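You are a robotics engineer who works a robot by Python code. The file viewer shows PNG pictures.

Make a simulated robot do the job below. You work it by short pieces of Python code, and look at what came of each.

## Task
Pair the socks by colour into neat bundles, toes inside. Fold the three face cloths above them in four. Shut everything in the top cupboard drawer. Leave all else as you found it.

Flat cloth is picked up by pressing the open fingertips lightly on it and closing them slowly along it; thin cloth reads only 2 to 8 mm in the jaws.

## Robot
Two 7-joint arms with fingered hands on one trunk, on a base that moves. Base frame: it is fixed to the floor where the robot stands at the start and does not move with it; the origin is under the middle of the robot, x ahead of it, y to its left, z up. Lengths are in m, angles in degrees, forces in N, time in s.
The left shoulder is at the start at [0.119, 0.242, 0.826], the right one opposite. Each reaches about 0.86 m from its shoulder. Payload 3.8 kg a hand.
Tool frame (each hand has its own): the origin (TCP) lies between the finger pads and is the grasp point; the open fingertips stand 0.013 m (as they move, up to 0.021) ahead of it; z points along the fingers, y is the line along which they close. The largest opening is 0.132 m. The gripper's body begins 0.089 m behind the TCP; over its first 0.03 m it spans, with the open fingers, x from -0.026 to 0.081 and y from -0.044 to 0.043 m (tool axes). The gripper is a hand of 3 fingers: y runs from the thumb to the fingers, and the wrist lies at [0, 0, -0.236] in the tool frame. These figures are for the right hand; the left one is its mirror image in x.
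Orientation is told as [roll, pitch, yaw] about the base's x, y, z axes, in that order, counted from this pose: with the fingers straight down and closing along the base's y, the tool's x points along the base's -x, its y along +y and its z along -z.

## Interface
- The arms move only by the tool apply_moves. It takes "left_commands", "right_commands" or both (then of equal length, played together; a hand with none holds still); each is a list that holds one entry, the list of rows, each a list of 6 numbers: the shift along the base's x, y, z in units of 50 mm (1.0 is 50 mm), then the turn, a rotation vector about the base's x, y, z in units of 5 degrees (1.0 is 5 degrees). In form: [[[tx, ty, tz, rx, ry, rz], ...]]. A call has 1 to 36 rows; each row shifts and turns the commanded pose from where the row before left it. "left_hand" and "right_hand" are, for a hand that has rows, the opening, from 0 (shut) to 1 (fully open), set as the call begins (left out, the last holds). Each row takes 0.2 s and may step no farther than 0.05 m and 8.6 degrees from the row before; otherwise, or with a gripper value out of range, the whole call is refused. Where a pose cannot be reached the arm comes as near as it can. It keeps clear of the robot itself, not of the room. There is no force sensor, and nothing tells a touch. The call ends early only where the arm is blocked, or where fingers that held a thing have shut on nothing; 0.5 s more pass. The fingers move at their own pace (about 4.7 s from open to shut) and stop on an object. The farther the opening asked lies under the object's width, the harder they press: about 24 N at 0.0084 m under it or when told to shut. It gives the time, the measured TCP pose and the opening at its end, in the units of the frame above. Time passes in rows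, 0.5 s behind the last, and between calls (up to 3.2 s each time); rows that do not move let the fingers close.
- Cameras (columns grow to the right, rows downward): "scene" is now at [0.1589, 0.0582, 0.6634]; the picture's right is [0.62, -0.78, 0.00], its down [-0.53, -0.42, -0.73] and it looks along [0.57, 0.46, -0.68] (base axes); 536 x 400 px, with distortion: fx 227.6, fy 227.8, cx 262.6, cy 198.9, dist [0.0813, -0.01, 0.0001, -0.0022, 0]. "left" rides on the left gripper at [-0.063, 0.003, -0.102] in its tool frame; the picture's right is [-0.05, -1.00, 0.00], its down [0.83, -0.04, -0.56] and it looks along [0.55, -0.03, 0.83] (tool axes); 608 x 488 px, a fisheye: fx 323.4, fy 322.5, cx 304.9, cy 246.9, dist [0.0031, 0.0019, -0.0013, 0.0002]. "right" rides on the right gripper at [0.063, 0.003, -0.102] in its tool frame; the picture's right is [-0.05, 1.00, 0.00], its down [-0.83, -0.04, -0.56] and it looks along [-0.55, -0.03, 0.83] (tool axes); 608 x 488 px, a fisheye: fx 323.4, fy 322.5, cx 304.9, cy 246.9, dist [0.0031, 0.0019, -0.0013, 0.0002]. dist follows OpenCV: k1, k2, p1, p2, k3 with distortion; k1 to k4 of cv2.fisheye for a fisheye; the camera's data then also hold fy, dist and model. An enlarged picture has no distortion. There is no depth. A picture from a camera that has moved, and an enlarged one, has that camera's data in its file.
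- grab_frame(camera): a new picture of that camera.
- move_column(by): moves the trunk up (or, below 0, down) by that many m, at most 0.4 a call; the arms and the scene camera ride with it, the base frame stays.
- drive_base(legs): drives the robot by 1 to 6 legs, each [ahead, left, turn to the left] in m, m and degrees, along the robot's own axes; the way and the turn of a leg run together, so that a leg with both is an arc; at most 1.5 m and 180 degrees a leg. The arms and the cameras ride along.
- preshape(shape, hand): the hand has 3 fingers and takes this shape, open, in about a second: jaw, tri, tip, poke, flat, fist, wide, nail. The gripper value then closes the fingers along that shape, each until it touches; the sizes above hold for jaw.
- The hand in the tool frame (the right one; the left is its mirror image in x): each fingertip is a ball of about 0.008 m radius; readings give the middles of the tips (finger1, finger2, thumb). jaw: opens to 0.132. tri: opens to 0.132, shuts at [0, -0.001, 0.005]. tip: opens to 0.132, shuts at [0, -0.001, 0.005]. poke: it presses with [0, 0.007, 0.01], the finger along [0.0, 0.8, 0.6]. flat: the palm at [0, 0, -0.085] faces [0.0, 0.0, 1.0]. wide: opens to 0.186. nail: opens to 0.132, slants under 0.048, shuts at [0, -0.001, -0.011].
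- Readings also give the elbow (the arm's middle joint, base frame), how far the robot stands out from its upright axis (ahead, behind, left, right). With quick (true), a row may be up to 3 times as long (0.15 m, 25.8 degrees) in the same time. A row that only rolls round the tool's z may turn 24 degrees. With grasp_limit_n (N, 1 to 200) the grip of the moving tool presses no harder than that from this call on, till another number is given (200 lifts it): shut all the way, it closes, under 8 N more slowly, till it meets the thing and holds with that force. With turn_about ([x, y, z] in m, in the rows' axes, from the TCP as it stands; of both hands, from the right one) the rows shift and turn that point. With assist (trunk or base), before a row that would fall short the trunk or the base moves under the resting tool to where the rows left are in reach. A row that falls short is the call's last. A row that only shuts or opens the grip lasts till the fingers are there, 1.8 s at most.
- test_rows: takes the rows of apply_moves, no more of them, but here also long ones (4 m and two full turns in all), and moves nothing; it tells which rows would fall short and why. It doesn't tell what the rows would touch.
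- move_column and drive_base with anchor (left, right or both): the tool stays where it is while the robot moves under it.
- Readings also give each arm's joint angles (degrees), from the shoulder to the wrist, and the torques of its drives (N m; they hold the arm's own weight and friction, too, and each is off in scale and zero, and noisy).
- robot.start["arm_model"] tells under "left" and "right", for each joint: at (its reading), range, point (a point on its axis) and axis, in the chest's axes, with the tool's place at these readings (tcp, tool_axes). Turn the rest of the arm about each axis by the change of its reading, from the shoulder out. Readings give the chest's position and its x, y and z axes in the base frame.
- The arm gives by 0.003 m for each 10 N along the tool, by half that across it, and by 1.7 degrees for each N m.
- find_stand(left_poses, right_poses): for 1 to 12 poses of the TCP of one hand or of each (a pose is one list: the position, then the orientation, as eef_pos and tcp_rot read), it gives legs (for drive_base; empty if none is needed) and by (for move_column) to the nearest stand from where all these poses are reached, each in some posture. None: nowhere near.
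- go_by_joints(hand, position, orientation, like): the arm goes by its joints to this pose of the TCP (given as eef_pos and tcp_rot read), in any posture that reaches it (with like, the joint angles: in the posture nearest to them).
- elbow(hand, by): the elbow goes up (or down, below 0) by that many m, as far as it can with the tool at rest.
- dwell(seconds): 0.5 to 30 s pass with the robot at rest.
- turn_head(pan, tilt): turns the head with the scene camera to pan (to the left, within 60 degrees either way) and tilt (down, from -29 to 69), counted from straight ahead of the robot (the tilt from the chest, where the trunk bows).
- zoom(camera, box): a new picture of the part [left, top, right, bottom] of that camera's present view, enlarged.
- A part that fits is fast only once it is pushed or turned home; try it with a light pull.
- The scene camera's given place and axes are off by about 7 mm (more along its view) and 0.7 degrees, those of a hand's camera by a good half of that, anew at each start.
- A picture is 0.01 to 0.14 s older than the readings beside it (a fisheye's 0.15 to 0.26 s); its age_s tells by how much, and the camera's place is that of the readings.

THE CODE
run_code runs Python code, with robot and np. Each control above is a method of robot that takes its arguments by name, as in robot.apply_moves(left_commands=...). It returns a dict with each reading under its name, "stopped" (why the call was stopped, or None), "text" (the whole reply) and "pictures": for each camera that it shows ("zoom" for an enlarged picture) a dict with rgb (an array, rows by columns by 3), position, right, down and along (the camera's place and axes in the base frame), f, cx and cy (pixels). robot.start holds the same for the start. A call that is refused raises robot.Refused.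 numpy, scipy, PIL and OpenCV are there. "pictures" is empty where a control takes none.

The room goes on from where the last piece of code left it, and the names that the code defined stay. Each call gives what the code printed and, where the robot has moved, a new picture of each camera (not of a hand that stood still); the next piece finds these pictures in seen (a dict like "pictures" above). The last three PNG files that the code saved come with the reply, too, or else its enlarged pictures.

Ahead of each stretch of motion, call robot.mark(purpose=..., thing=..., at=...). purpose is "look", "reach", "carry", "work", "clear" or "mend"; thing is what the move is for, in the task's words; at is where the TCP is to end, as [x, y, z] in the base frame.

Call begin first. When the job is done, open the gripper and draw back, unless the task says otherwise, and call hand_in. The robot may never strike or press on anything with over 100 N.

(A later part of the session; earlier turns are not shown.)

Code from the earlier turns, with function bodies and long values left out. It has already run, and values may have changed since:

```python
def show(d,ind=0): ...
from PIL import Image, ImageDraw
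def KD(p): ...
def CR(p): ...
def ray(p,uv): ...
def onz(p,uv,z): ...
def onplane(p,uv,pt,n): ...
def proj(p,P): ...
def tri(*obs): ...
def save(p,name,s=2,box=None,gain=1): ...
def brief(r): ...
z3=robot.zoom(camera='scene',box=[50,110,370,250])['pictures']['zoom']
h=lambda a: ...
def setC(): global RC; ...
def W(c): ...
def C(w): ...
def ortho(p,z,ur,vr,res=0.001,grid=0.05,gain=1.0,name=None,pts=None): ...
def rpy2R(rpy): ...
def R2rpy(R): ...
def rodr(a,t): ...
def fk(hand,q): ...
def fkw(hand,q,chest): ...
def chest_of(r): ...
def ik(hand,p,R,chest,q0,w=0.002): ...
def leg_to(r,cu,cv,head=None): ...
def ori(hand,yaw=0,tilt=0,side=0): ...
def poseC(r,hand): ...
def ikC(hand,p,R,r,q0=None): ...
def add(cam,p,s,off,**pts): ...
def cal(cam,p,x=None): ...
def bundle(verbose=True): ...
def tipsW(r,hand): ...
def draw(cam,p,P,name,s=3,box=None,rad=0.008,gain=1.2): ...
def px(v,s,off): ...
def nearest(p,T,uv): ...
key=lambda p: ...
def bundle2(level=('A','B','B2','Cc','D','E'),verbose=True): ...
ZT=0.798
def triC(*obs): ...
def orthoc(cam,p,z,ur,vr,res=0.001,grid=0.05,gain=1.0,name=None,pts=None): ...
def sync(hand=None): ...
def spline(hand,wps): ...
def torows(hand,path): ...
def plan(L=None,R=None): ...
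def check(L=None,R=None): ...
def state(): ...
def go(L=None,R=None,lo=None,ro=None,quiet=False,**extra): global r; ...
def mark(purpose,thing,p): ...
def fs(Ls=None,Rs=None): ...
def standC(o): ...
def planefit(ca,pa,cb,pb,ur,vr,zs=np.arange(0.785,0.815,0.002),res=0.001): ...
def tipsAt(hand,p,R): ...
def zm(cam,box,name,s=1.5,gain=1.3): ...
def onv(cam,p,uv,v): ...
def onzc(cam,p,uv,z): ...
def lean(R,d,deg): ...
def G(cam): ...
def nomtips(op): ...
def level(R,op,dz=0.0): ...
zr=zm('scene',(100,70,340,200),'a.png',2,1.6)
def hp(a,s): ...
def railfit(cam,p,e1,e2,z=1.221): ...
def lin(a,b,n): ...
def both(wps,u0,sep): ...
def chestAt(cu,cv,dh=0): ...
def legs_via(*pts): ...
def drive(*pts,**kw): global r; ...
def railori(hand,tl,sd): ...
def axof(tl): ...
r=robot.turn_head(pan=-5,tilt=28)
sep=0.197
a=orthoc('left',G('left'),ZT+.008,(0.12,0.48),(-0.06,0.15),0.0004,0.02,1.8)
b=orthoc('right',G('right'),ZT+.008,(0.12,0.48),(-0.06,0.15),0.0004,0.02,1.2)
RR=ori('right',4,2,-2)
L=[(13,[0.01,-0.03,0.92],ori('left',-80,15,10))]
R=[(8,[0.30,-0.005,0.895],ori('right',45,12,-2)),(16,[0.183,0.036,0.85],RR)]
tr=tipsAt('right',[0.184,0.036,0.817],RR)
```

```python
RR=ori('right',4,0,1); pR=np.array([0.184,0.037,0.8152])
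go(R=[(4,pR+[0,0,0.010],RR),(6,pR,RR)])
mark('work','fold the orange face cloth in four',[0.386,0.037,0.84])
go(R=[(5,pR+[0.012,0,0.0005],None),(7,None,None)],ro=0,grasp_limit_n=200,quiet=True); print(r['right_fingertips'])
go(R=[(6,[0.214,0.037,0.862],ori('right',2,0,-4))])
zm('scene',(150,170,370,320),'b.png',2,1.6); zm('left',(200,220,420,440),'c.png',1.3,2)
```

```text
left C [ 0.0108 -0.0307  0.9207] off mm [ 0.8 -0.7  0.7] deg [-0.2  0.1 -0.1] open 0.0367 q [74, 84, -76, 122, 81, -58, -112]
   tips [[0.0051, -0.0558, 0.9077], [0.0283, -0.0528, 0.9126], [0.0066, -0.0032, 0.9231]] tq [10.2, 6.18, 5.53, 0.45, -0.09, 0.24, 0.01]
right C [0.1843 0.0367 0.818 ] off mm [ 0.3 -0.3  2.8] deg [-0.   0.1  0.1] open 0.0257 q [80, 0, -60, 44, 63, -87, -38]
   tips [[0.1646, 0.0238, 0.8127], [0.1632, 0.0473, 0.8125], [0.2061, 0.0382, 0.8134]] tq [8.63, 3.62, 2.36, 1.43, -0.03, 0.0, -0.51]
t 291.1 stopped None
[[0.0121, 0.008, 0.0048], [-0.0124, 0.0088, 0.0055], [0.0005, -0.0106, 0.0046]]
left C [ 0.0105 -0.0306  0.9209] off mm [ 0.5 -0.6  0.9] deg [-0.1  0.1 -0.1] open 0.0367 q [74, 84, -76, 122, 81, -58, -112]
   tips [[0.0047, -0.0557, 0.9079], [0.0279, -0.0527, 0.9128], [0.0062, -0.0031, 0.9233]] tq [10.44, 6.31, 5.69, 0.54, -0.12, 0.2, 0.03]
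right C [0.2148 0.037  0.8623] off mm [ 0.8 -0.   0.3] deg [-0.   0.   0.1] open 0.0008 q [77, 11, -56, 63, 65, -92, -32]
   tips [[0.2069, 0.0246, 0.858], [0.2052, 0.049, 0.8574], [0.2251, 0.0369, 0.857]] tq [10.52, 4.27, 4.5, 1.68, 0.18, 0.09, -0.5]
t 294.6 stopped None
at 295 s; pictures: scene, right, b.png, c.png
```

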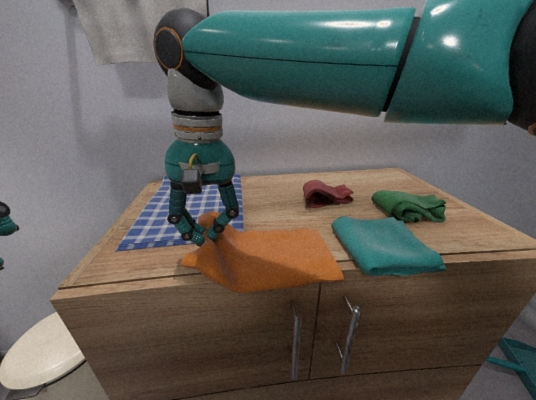

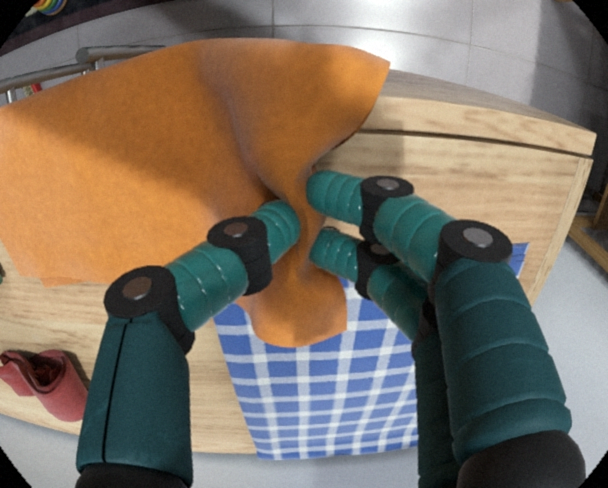

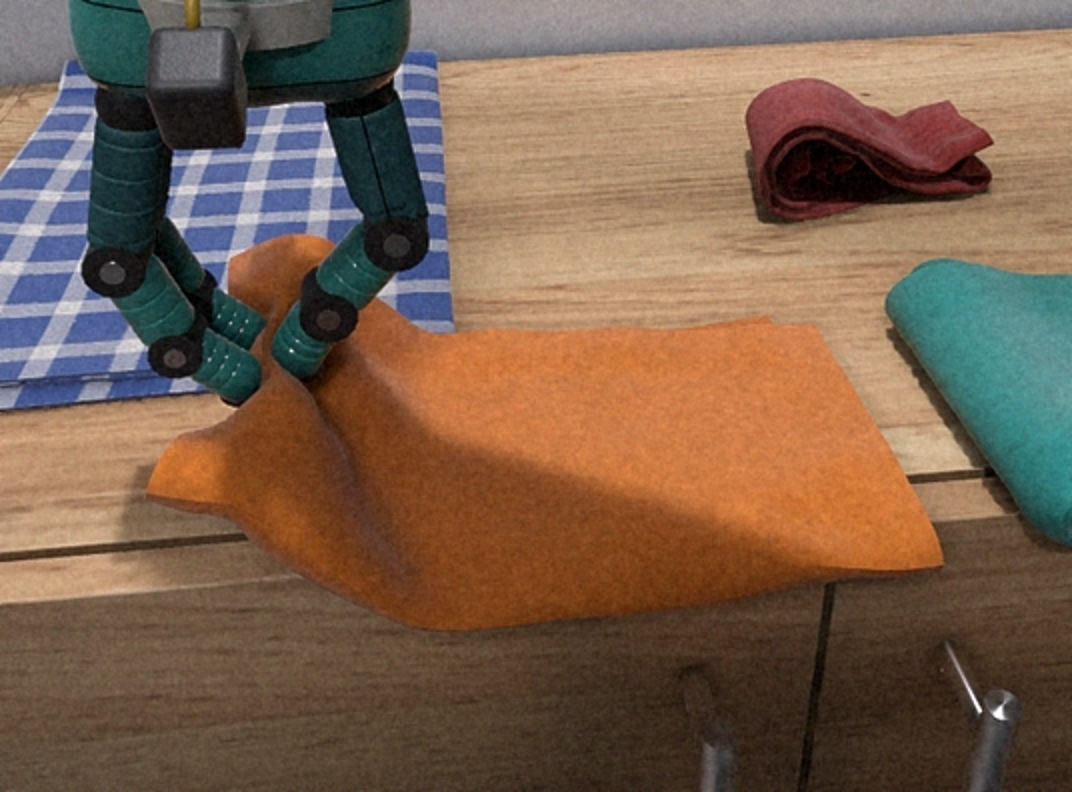

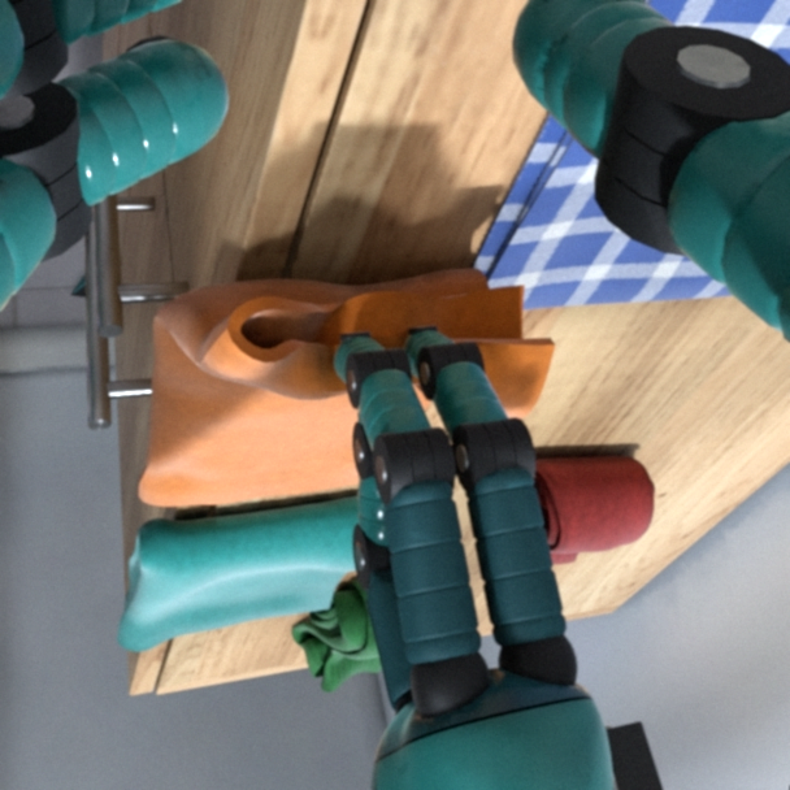

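```python
Rw=[(5,[0.262,0.037,0.895],ori('right',1,0,-17)),(10,[0.324,0.037,0.888],ori('right',0,0,-32)),(16,[0.386,0.038,0.845],ori('right',0,0,-44))]
go(R=Rw,quiet=True)
zm('scene',(220,170,440,310),'a.png',2,1.6)
mark('clear','orange face cloth',[0.45,0.03,0.90])
Rw=[(4,[0.390,0.038,0.845],ori('right',0,0,-26)),(8,[0.400,0.038,0.838],ori('right',0,0,0)),(14,[0.447,0.038,0.840],ori('right',0,0,15)),(19,[0.455,0.035,0.90],ori('right',0,3,6))]
check(R=Rw); go(R=Rw,ro=0.038)
zm('scene',(220,190,460,320),'b.png',2,1.6); orthoc('right',G('right'),ZT+.014,(0.26,0.48),(-0.05,0.15),0.0003,0.02,1.2,'c.png')
```

```text
right_commands 19 max step 0.018 m 7.4 deg
every row is in reach
right fingertips at the last pose, as now bent (base frame): [[0.747, 0.109, 0.893], [0.752, 0.132, 0.895], [0.765, 0.117, 0.897]]
left C [ 0.01   -0.0306  0.9205] off mm [ 0.  -0.6  0.5] deg [-0.1  0.1 -0.1] open 0.0367 q [75, 84, -76, 122, 81, -58, -112]
   tips [[0.0043, -0.0557, 0.9075], [0.0275, -0.0527, 0.9124], [0.0058, -0.0031, 0.9229]] tq [10.76, 6.56, 5.53, 0.57, -0.09, 0.21, 0.01]
right C [0.455  0.035  0.8998] off mm [ 0.   0.  -0.2] deg [ 0.   0.  -0.1] open 0.0386 q [68, 43, -52, 92, 67, -102, -35]
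   tips [[0.4284, 0.0235, 0.8916], [0.4279, 0.0479, 0.8925], [0.4837, 0.0354, 0.8981]] tq [9.4, 7.04, 4.79, 1.1, 0.06, -0.14, -0.58]
t 302.3 stopped None
at 302 s; pictures: scene, right, a.png, b.png, c.png
```

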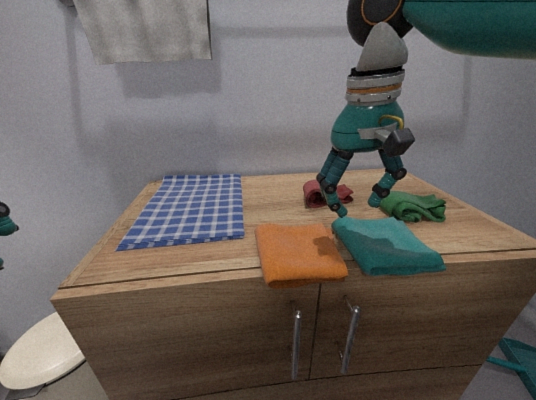

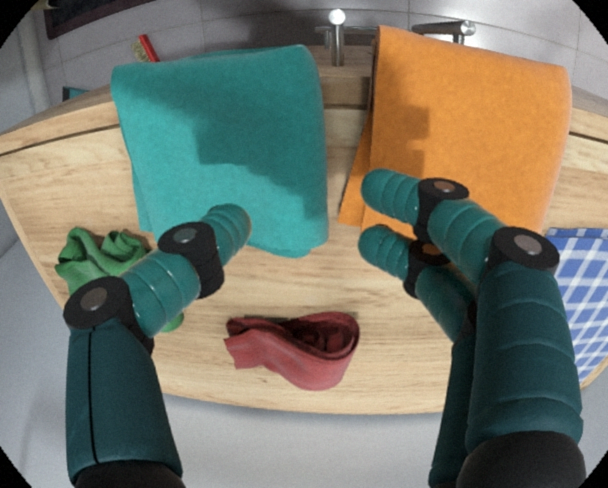

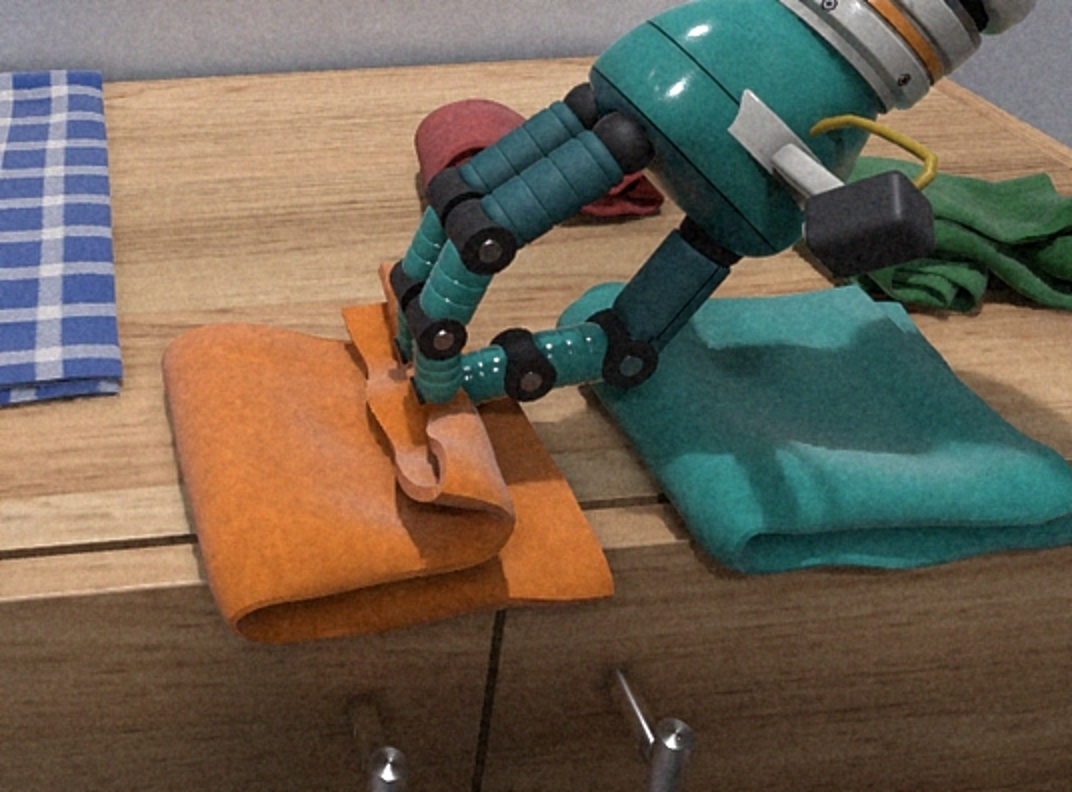

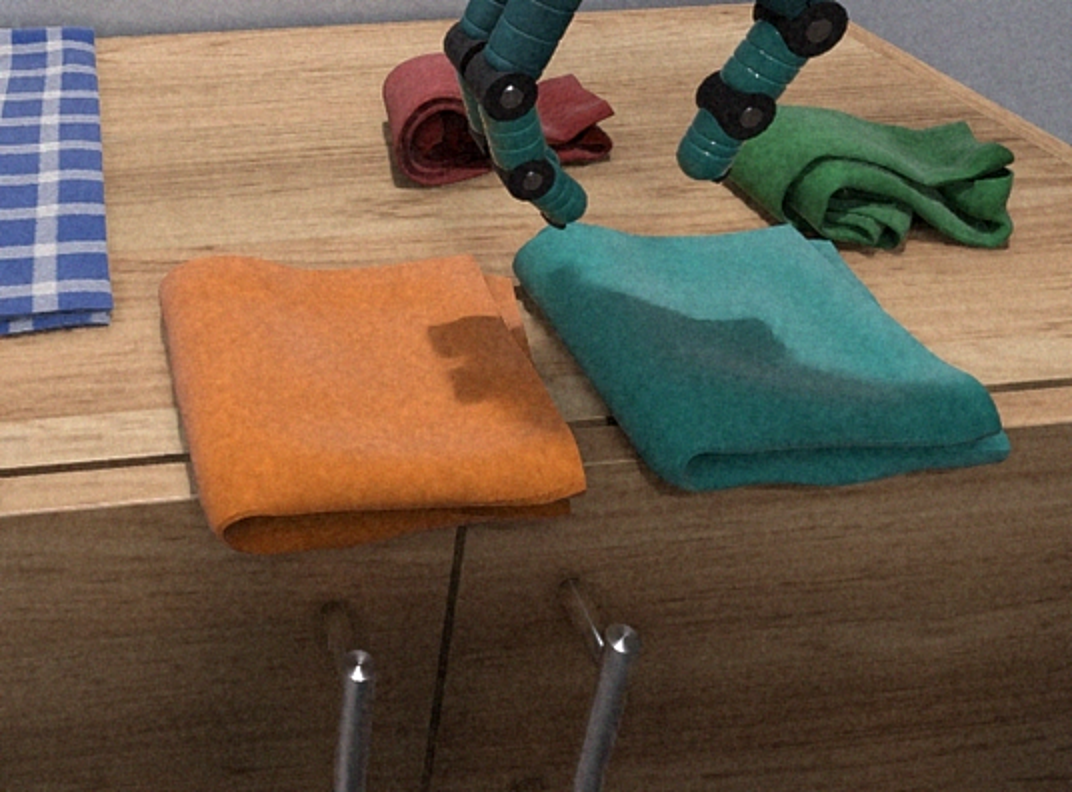

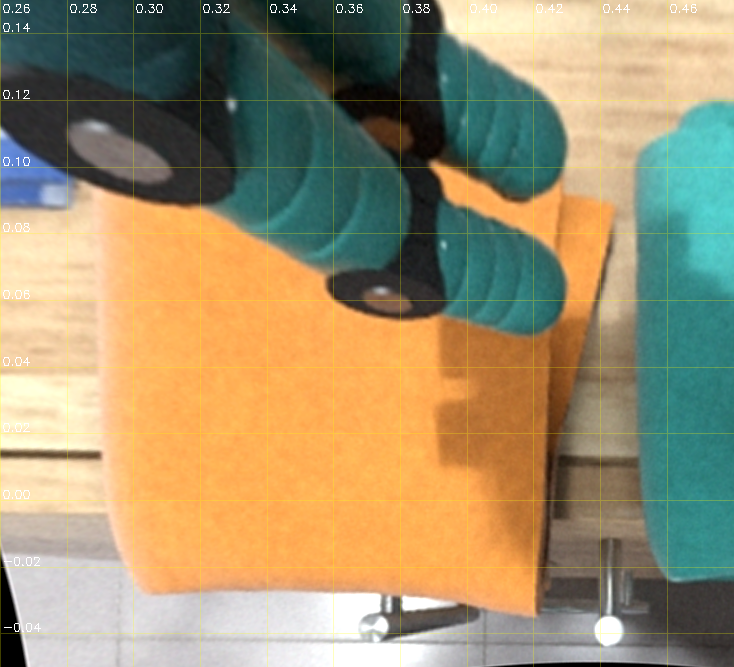

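```python
mark('reach','grey face cloth',[0.015,0.335,1.27])
drive((0.11,-0.308,0))
r=robot.turn_head(pan=0,tilt=0); sync()
TL=30; RLr=railori('left',TL,0); RRr=railori('right',TL,0); ax=axof(TL)
hL=np.array([0.015,0.367,1.221])-ax*0.06; hR=np.array([0.203,0.364,1.221])-ax*0.06
L=[(10,[-0.06,0.21,1.14],railori('left',22,4)),(16,[0.005,0.277,1.255],railori('left',29,0)),(21,hL,RLr)]
R=[(10,[0.25,0.22,1.14],ori('right',45,20,0)),(16,[0.21,0.277,1.255],ori('right',80,29,0)),(21,hR,RRr)]
check(L,R); go(L,R,lo=0.045,ro=0.045)
zR=zm('right',(260,10,420,170),'a.png',1.5,1.2); zL=zm('left',(200,20,360,180),'b.png',1.5,1.5)
zS=zm('scene',(170,120,370,230),'c.png',2,1.4)
```

```text
base [ 0.105 -0.313  0.   ] -0.0 None
left_commands 21 max step 0.034 m 2.0 deg
right_commands 21 max step 0.033 m 7.0 deg
every row is in reach
left fingertips at the last pose, as now bent (base frame): [[0.385, 0.501, 1.256], [0.408, 0.495, 1.256], [0.408, 0.542, 1.283]]
right fingertips at the last pose, as now bent (base frame): [[0.59, 0.446, 1.255], [0.567, 0.452, 1.255], [0.59, 0.495, 1.283]]
left C [0.0155 0.3368 1.2726] off mm [ 0.5 -0.2 -0.4] deg [-0.1  0.  -0. ] open 0.0452 q [120, 35, -70, 48, 84, -91, -141]
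   tips [[0.0039, 0.3132, 1.2538], [0.0269, 0.3127, 1.2539], [0.0163, 0.3663, 1.2847]] tq [16.91, 5.9, 3.77, -0.04, -0.36, 0.41, 0.04]
right C [0.2031 0.3342 1.273 ] off mm [0.1 0.2 0. ] deg [ 0.  -0.1 -0. ] open 0.0445 q [116, 34, -58, 50, 74, -96, -142]
   tips [[0.2154, 0.3114, 1.2535], [0.1907, 0.3106, 1.2538], [0.2023, 0.3633, 1.2855]] tq [10.7, 7.53, 3.12, 0.35, -0.52, 0.28, -0.47]
t 310.7 stopped None
at 311 s; pictures: scene, right, left, a.png, b.png, c.png
```

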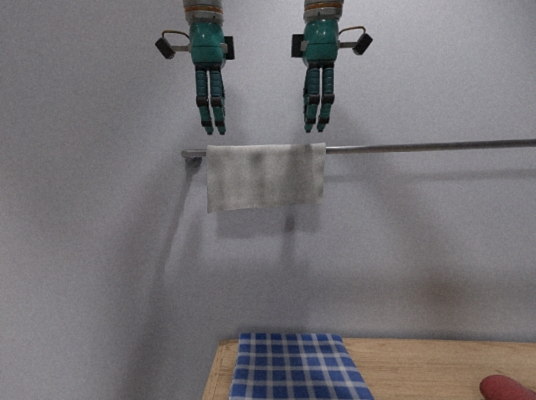

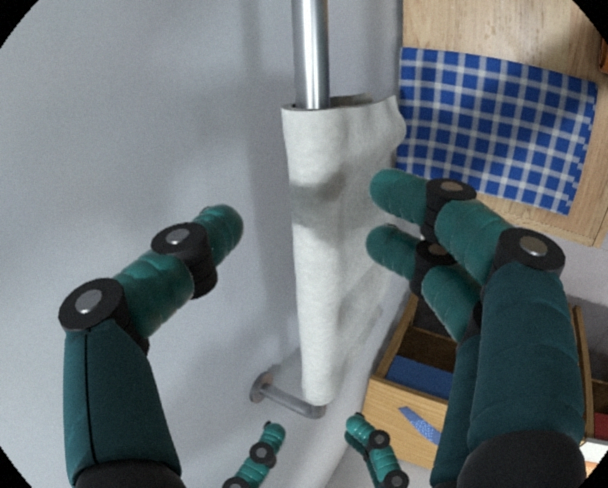

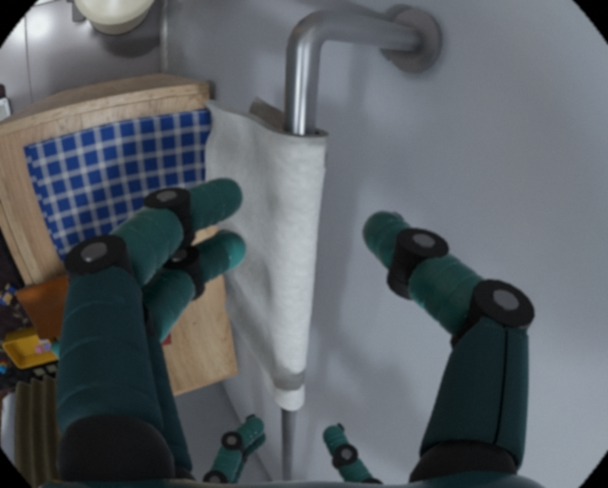

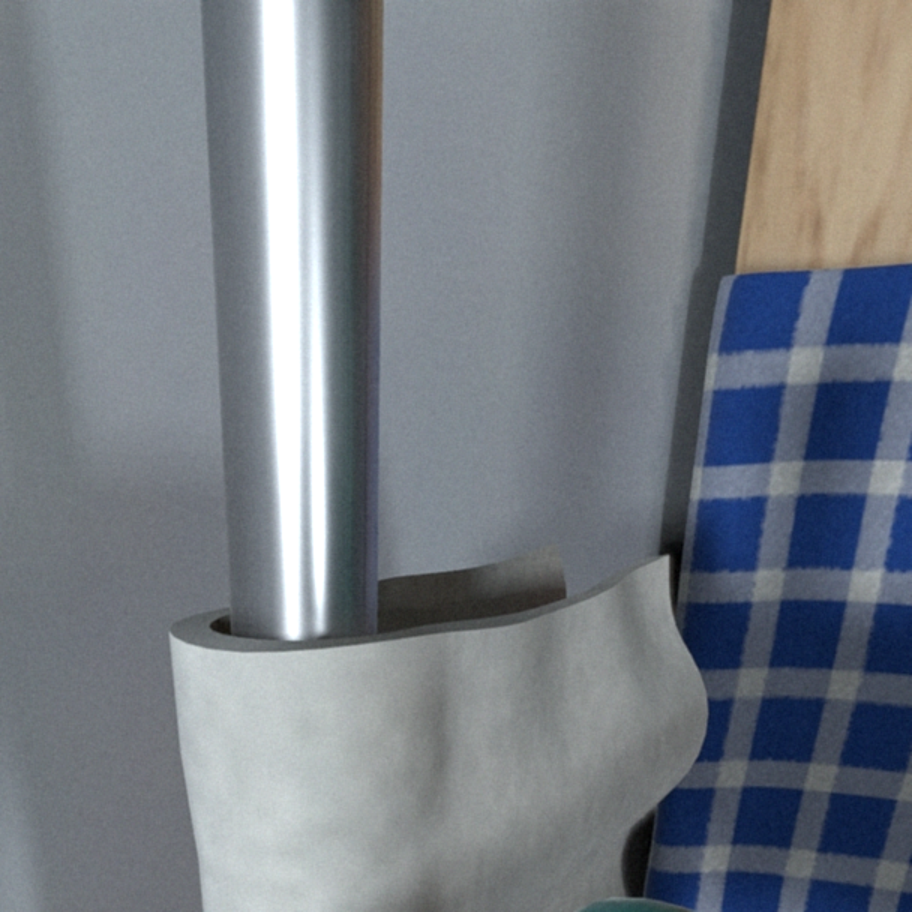

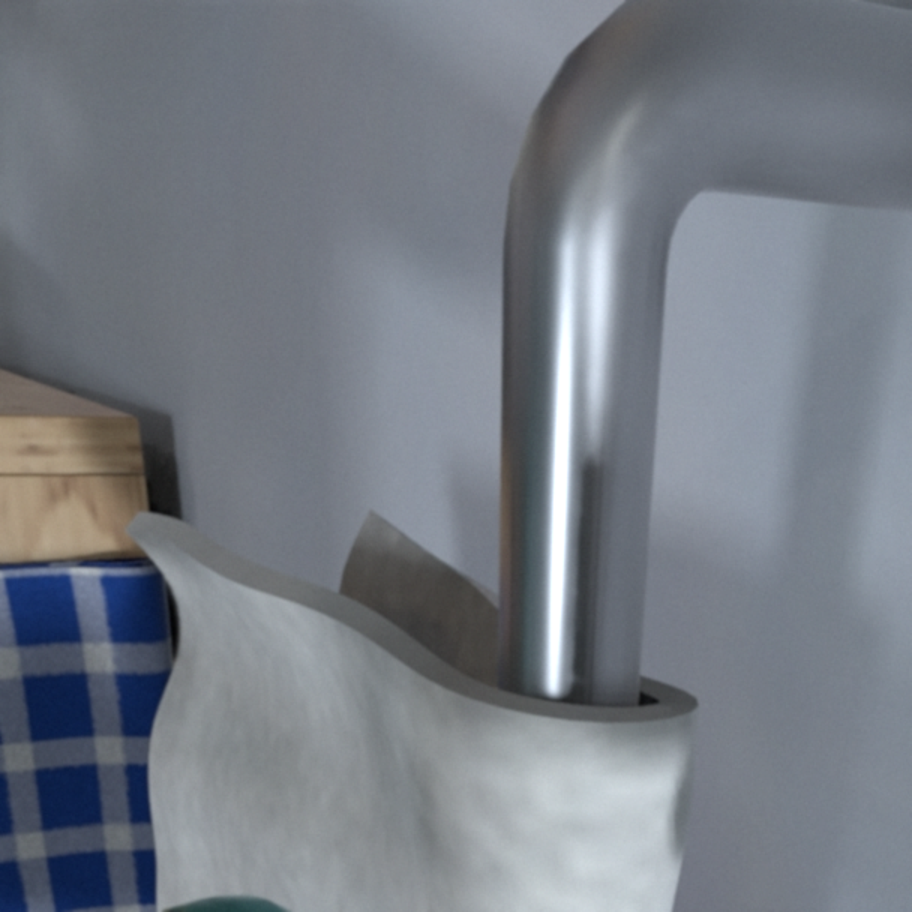

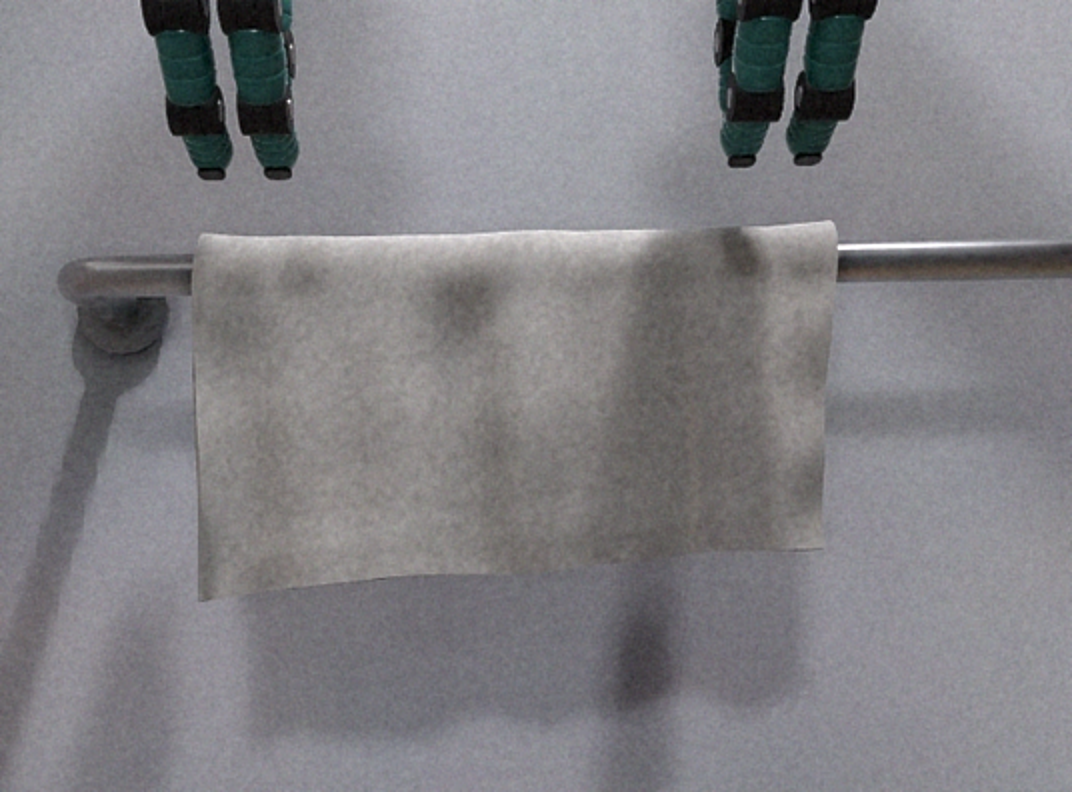

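```python
print('R',railfit('right',zR,hp([(202,20),(230,600)],1.5),hp([(384,20),(378,600)],1.5)))
print('L',railfit('left',zL,hp([(503,300),(498,670)],1.5),hp([(664,300),(640,670)],1.5)))
print('ends',onzc('right',zR,hp([(290,648)],1.5),1.233),onzc('left',zL,hp([(600,718)],1.5),1.233))
print('front low R',triC(('right',zR,hp((668,555),1.5)),('scene',zS,h((823,548)))),'front low L',triC(('left',zL,hp((128,528),1.5)),('scene',zS,h((199,601)))))
print('back low L',triC(('left',zL,hp((371,511),1.5)),('scene',z3,h((191,466)))),'back low R',triC(('right',zR,hp((562,544),1.5)),('scene',zr,h((369,720)))))
```

```text
R (array([0.3563, 1.2212]), array([0.3564, 1.221 ]))
L (array([0.3621, 1.2192]), array([0.3611, 1.221 ]))
ends [[0.2361 0.3519 1.233 ]] [[-0.0073  0.3583  1.233 ]]
front low R (array([0.2272, 0.3479, 1.1086]), [0.0025, 0.0025]) front low L (array([-0.0081,  0.3434,  1.0944]), [0.0018, 0.0018])
back low L (array([-0.0132,  0.3764,  1.1261]), [0.0005, 0.0005]) back low R (array([0.2298, 0.3656, 1.1085]), [0.0014, 0.0014])
at 311 s; pictures: none, as the robot has not moved
```

```python
aL,aR=axof(38),axof(28); RLr=railori('left',38,0); RRr=railori('right',28,0)
gL=np.array([0.020,0.3622,1.2205])-aL*0.003; gR=np.array([0.208,0.3568,1.221])-aR*0.003
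L=[(5,gL-aL*0.014,RLr),(8,gL,None)]; R=[(5,gR-aR*0.014,RRr),(8,gR,None)]
check(L,R); go(L,R)
go([(7,None,None)],[(7,None,None)],lo=0,ro=0,grasp_limit_n=10); print(r['left_fingertips'],r['right_fingertips'])
mark('carry','grey face cloth off the rail',gL-aL*0.03)
try:
    go(lin(gL,gL-aL*0.029,18),lin(gR,gR-aR*0.029,18))
finally:
    print(r['left_fingertips'],r['right_fingertips'])
    zm('right',(220,100,420,300),'a.png',1.3,1.2); zm('left',(200,80,400,280),'b.png',1.3,1.5); zm('scene',(170,100,370,220),'c.png',2,1.4)
```

```text
left_commands 8 max step 0.011 m 2.4 deg
right_commands 8 max step 0.011 m 0.6 deg
every row is in reach
left fingertips at the last pose, as now bent (base frame): [[0.395, 0.521, 1.2], [0.419, 0.516, 1.2], [0.419, 0.565, 1.239]]
right fingertips at the last pose, as now bent (base frame): [[0.599, 0.463, 1.205], [0.576, 0.468, 1.205], [0.601, 0.517, 1.234]]
left C [0.0203 0.3599 1.2224] off mm [ 0.3 -0.4 -0.5] deg [-0.2  0.2  0. ] open 0.0452 q [114, 40, -73, 63, 78, -80, -131]
   tips [[0.0087, 0.3392, 1.2005], [0.0317, 0.3386, 1.2005], [0.0212, 0.3875, 1.2384]] tq [17.32, 5.2, 4.76, -0.76, -0.45, 0.36, 0.0]
right C [0.2086 0.3555 1.2233] off mm [ 0.6  0.1 -0.3] deg [-0.2 -0.1  0.1] open 0.0445 q [111, 32, -59, 46, 73, -93, -144]
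   tips [[0.221, 0.332, 1.2047], [0.1963, 0.3312, 1.205], [0.2078, 0.3852, 1.2346]] tq [10.69, 6.97, 3.48, 0.02, -0.4, 0.2, -0.48]
t 312.5 stopped None
left C [0.0204 0.3591 1.2215] off mm [ 0.4 -1.2 -1.4] deg [-0.3  0.2  0. ] open 0.016 q [114, 40, -73, 63, 78, -80, -131]
   tips [[0.0085, 0.3504, 1.2075], [0.0319, 0.3518, 1.2082], [0.0203, 0.3785, 1.2311]] tq [19.73, 6.52, 6.05, -1.6, -1.3, 1.05, 0.0]
right C [0.2085 0.3549 1.2236] off mm [ 0.5 -0.5 -0. ] deg [-0.2 -0.1  0.1] open 0.0152 q [111, 32, -59, 47, 73, -93, -144]
   tips [[0.2205, 0.345, 1.2109], [0.1966, 0.3449, 1.2101], [0.2077, 0.376, 1.2303]] tq [12.13, 7.76, 3.27, -0.55, -1.07, 0.68, -0.59]
t 315.9 stopped None
[[-0.0119, 0.0155, 0.0058], [0.0115, 0.0139, 0.006], [-0.0002, -0.0212, 0.0042]] [[0.012, 0.0147, 0.0066], [-0.0119, 0.0151, 0.0073], [-0.0007, -0.0218, 0.0039]]
left C [0.0206 0.3415 1.2459] off mm [ 0.6 -1.   0.2] deg [-0.  0. -0.] open 0.0097 q [116, 42, -72, 66, 78, -83, -130]
   tips [[0.0089, 0.3379, 1.2381], [0.0332, 0.3393, 1.2395], [0.021, 0.3524, 1.2518]] tq [16.93, 5.36, 5.08, -0.89, -0.43, 0.32, -0.01]
right C [0.2077 0.3426 1.2486] off mm [-0.3  0.8 -0.7] deg [-0.2 -0.1  0.1] open 0.0059 q [113, 33, -58, 47, 74, -95, -144]
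   tips [[0.2192, 0.339, 1.2429], [0.1958, 0.3398, 1.2418], [0.2074, 0.3544, 1.2523]] tq [10.86, 6.74, 3.05, -0.9, -0.45, 0.14, -0.55]
t 320.1 stopped None
[[-0.0117, 0.0077, 0.0039], [0.0126, 0.0057, 0.0037], [0.0004, -0.0122, 0.002]] [[0.0115, 0.0059, 0.0033], [-0.0119, 0.0056, 0.0047], [-0.0002, -0.0121, 0.0022]]
at 321 s; pictures: scene, right, left, a.png, b.png, c.png
```

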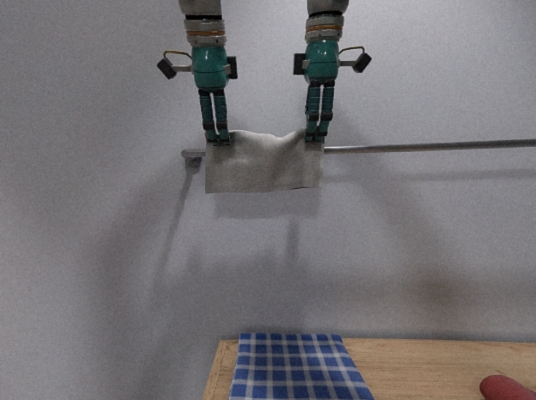

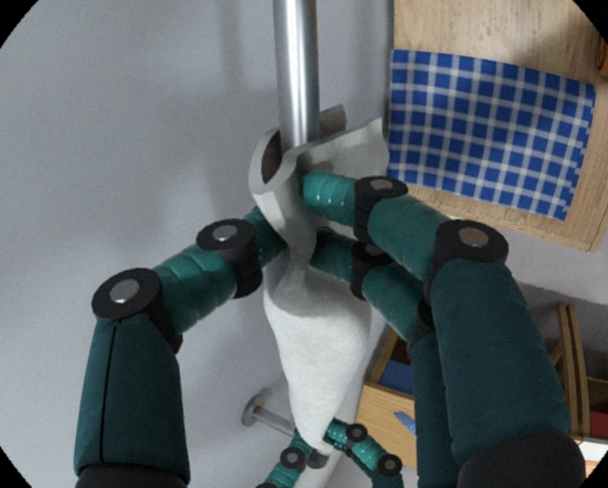

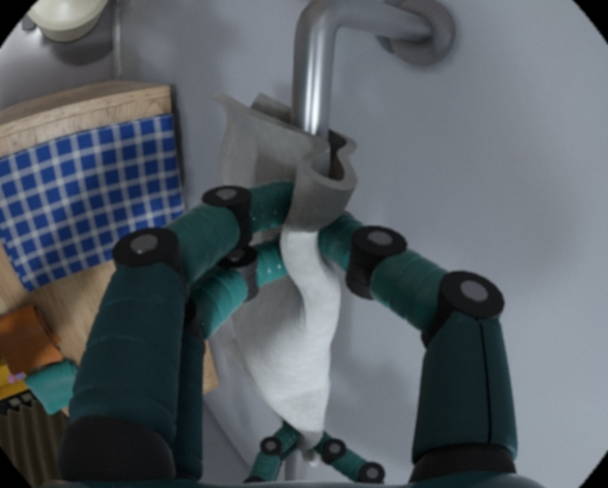

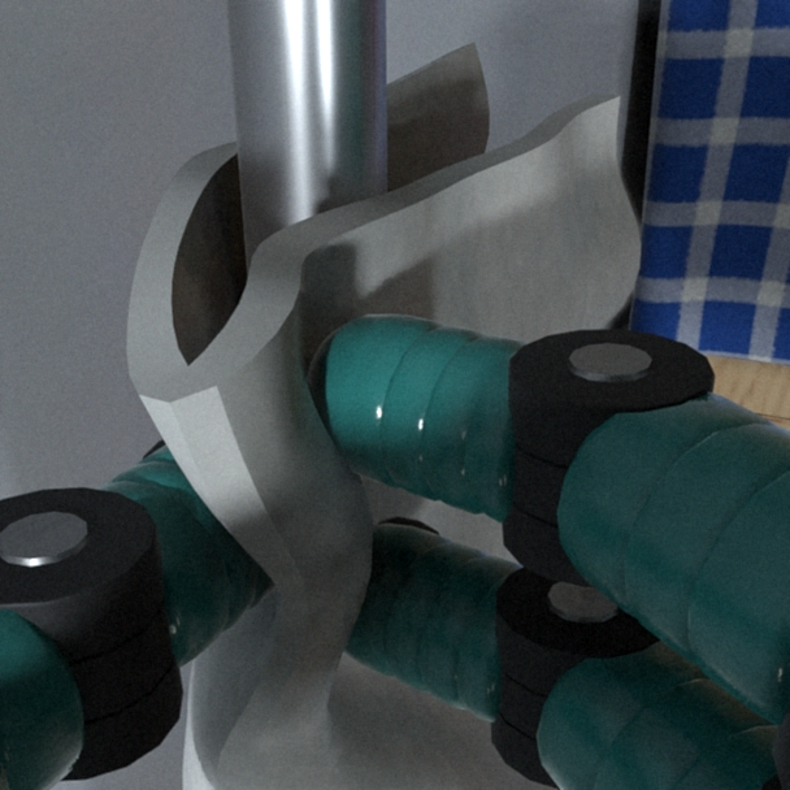

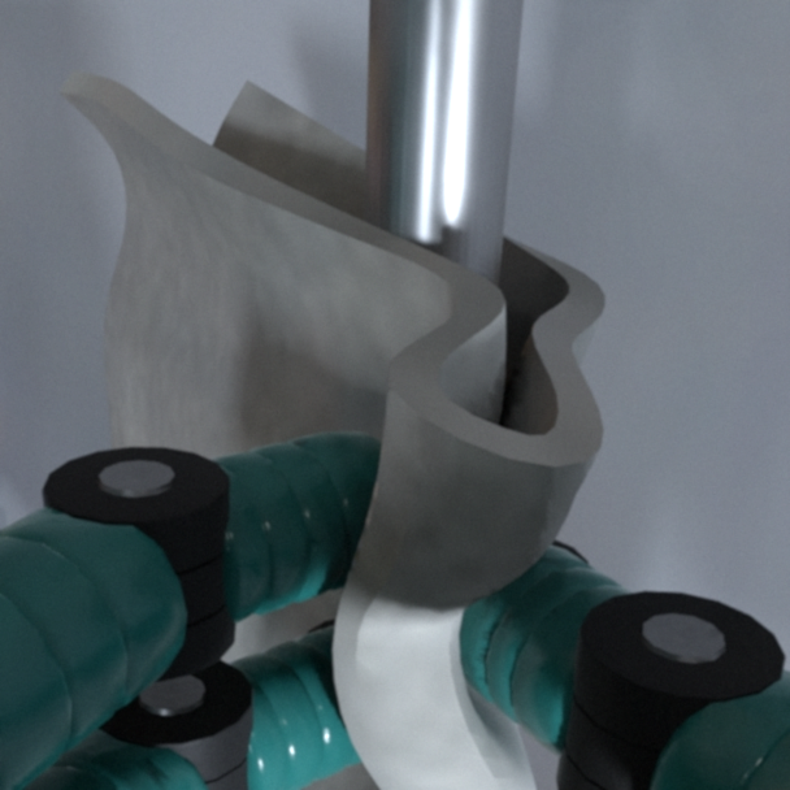

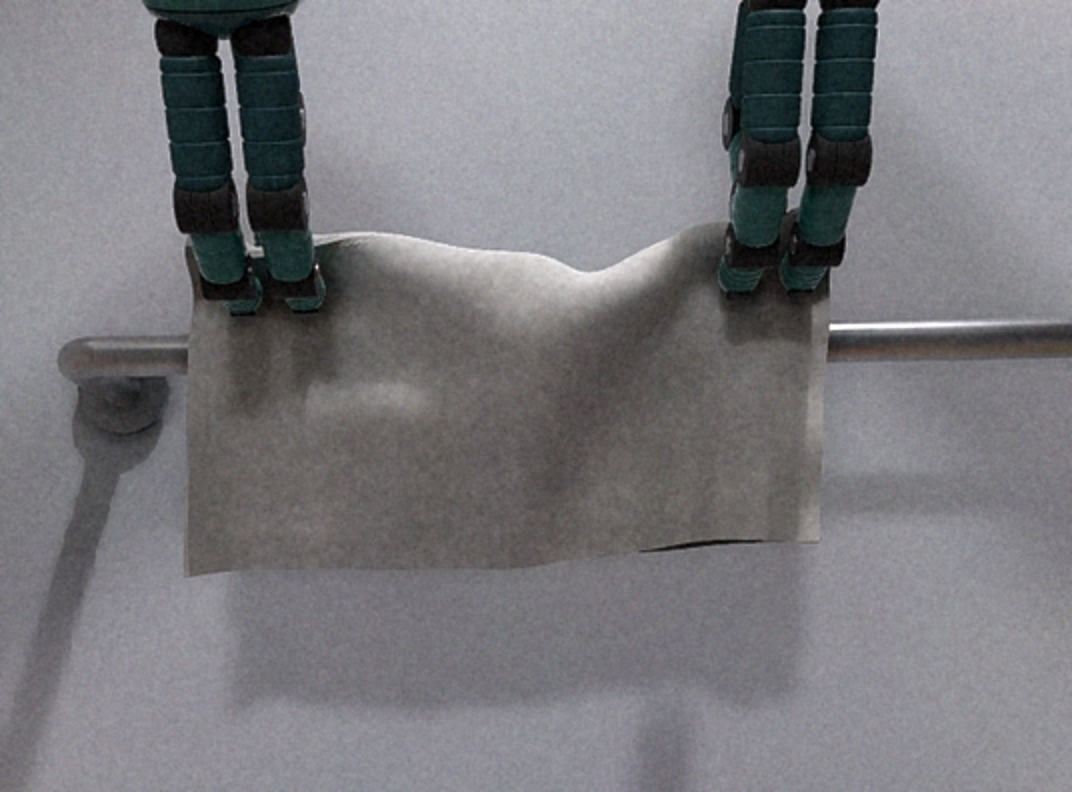

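```python
L=[(6,[0.017,0.33,1.30],railori('left',38,0)),(12,[0.018,0.283,1.338],railori('left',37,0)),(20,[0.028,0.20,1.31],railori('left',30,0))]
R=[(6,[0.212,0.329,1.30],railori('right',35,0)),(12,[0.215,0.282,1.338],railori('right',37,0)),(20,[0.225,0.20,1.31],railori('right',30,0))]
check(L,R); go(L,R,quiet=True)
zm('scene',(130,0,410,190),'a.png',2,1.4)
mark('carry','grey face cloth to the front of the top',[0.041,-0.015,0.82])
drive((0.115,-0.462,0))
r=robot.turn_head(pan=-5,tilt=28); sync(); sep=0.197
L=[(18,[0.040,0.09,0.945],railori('left',22,0))]; R=[(18,[0.040+sep,0.09,0.945],railori('right',22,0))]
check(L,R); go(L,R)
zm('scene',(130,100,410,290),'c.png',2,1.4)
```

```text
left_commands 20 max step 0.015 m 1.2 deg
right_commands 20 max step 0.015 m 1.6 deg
every row is in reach
left fingertips at the last pose, as now bent (base frame): [[0.369, 0.378, 1.303], [0.393, 0.374, 1.304], [0.385, 0.391, 1.315]]
right fingertips at the last pose, as now bent (base frame): [[0.583, 0.329, 1.303], [0.56, 0.335, 1.302], [0.575, 0.346, 1.313]]
base [ 0.118 -0.457  0.   ] -0.1 None
left_commands 18 max step 0.030 m 0.7 deg
right_commands 18 max step 0.030 m 0.7 deg
every row is in reach
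left fingertips at the last pose, as now bent (base frame): [[0.354, 0.269, 0.938], [0.377, 0.265, 0.939], [0.37, 0.283, 0.948]]
right fingertips at the last pose, as now bent (base frame): [[0.569, 0.218, 0.939], [0.546, 0.225, 0.939], [0.561, 0.236, 0.948]]
left C [0.0407 0.0898 0.9447] off mm [ 0.7 -0.2 -0.3] deg [-0.   0.1  0.1] open 0.009 q [93, 44, -82, 95, 71, -74, -105]
   tips [[0.0286, 0.085, 0.9374], [0.0533, 0.0859, 0.9391], [0.0411, 0.1019, 0.9474]] tq [16.2, 4.98, 6.26, 0.17, -0.39, 0.12, -0.01]
right C [0.2368 0.0904 0.9458] off mm [-0.2  0.4  0.8] deg [-0.1  0.1 -0.2] open 0.0059 q [86, 49, -74, 98, 68, -77, -110]
   tips [[0.2483, 0.0862, 0.9405], [0.2246, 0.0872, 0.9379], [0.2367, 0.1025, 0.9483]] tq [9.6, 6.5, 5.18, -0.5, -0.41, 0.01, -0.57]
t 332.8 stopped None
at 333 s; pictures: scene, right, left, a.png, c.png
```

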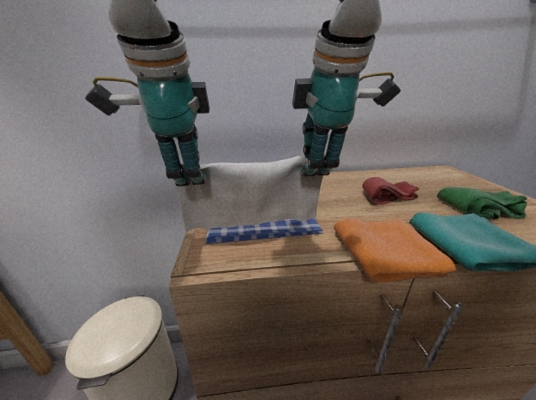

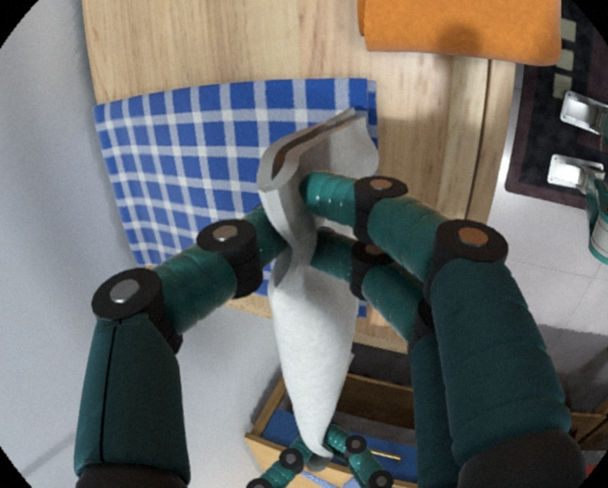

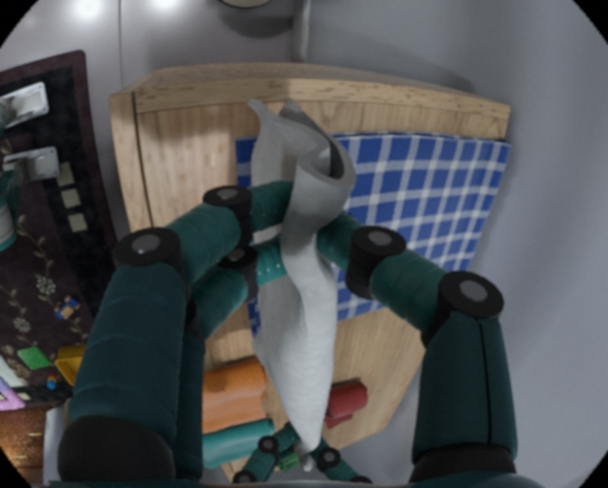

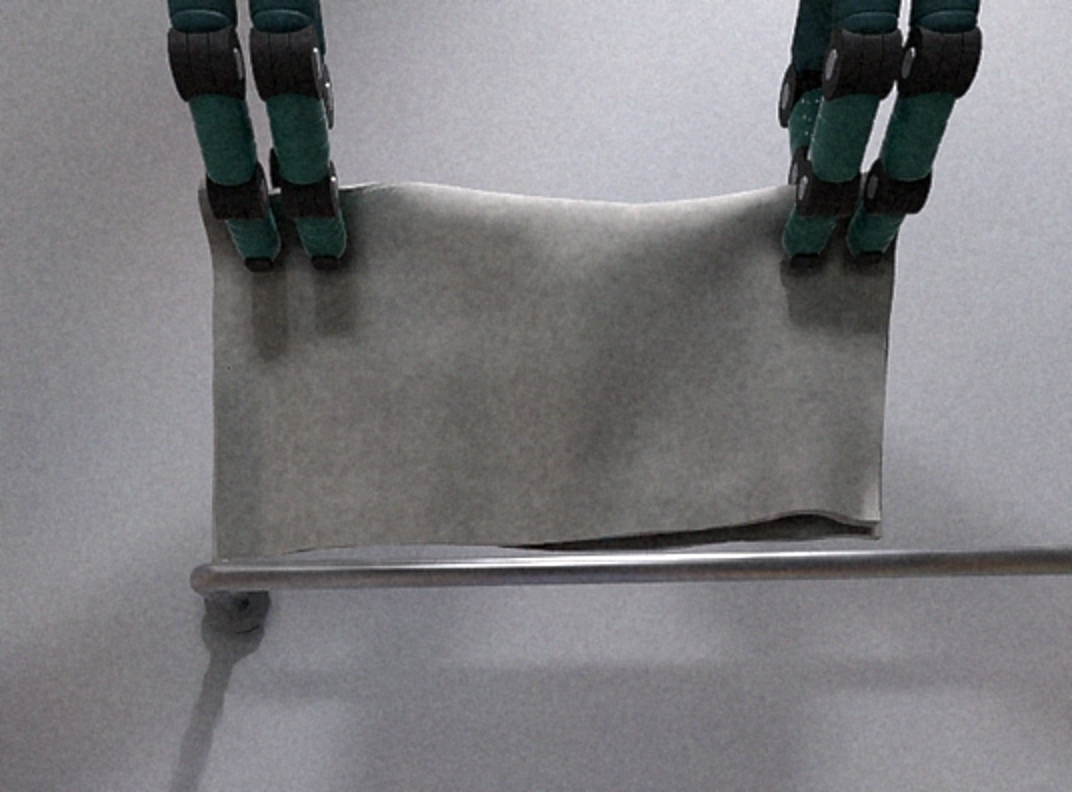

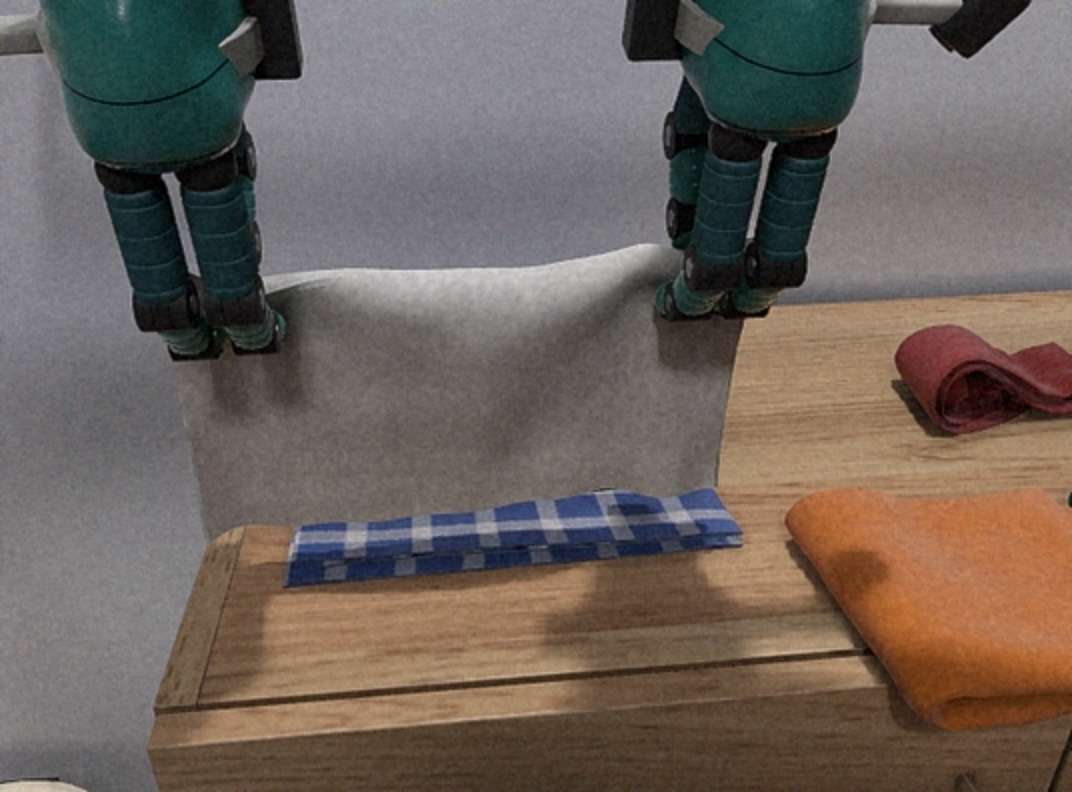

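```python
L,R=both([(4,0.102,0.917,25),(10,0.054,0.866,36),(16,0.005,0.828,44),(19,-0.009,0.821,45)],0.040,sep)
check(L,R); go(L,R,quiet=True)
save(G('left'),'b.png',1.5,gain=1.4)
mark('clear','grey face cloth',[0.04,-0.05,0.90])
L,R=both([(6,-0.013,0.824,45),(11,-0.052,0.836,38),(17,-0.05,0.90,22)],0.040,sep)
go(L,R,lo=0.036,ro=0.036)
zm('scene',(130,150,410,320),'c.png',2,1.4)
a=orthoc('left',G('left'),ZT+.008,(-0.04,0.32),(-0.06,0.15),0.0004,0.02,1.4)
b=orthoc('right',G('right'),ZT+.008,(-0.04,0.32),(-0.06,0.15),0.0004,0.02,1.0)
Image.fromarray(np.vstack([a,b])).save('a.png')
```

```text
left_commands 19 max step 0.014 m 2.1 deg
right_commands 19 max step 0.014 m 2.1 deg
every row is in reach
left fingertips at the last pose, as now bent (base frame): [[0.331, 0.176, 0.812], [0.354, 0.171, 0.814], [0.346, 0.185, 0.829]]
right fingertips at the last pose, as now bent (base frame): [[0.546, 0.124, 0.814], [0.523, 0.131, 0.814], [0.537, 0.138, 0.829]]
left C [ 0.0405 -0.0507  0.9007] off mm [ 0.5 -0.7  0.7] deg [-0.1  0.1  0.1] open 0.0355 q [85, 47, -83, 124, 59, -83, -81]
   tips [[0.0285, -0.0723, 0.8866], [0.0524, -0.0733, 0.8868], [0.0408, -0.0242, 0.9073]] tq [13.33, 4.8, 5.49, 1.1, -0.4, 0.05, -0.04]
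right C [ 0.2368 -0.0503  0.9008] off mm [-0.2 -0.3  0.8] deg [-0.1  0.2  0.1] open 0.0351 q [77, 54, -76, 128, 56, -84, -88]
   tips [[0.2484, -0.0729, 0.8863], [0.2252, -0.0716, 0.8867], [0.2372, -0.0238, 0.906]] tq [7.62, 5.85, 4.78, 0.55, -0.64, -0.03, -0.52]
t 342.0 stopped None
at 342 s; pictures: scene, right, left, b.png, c.png, a.png
```

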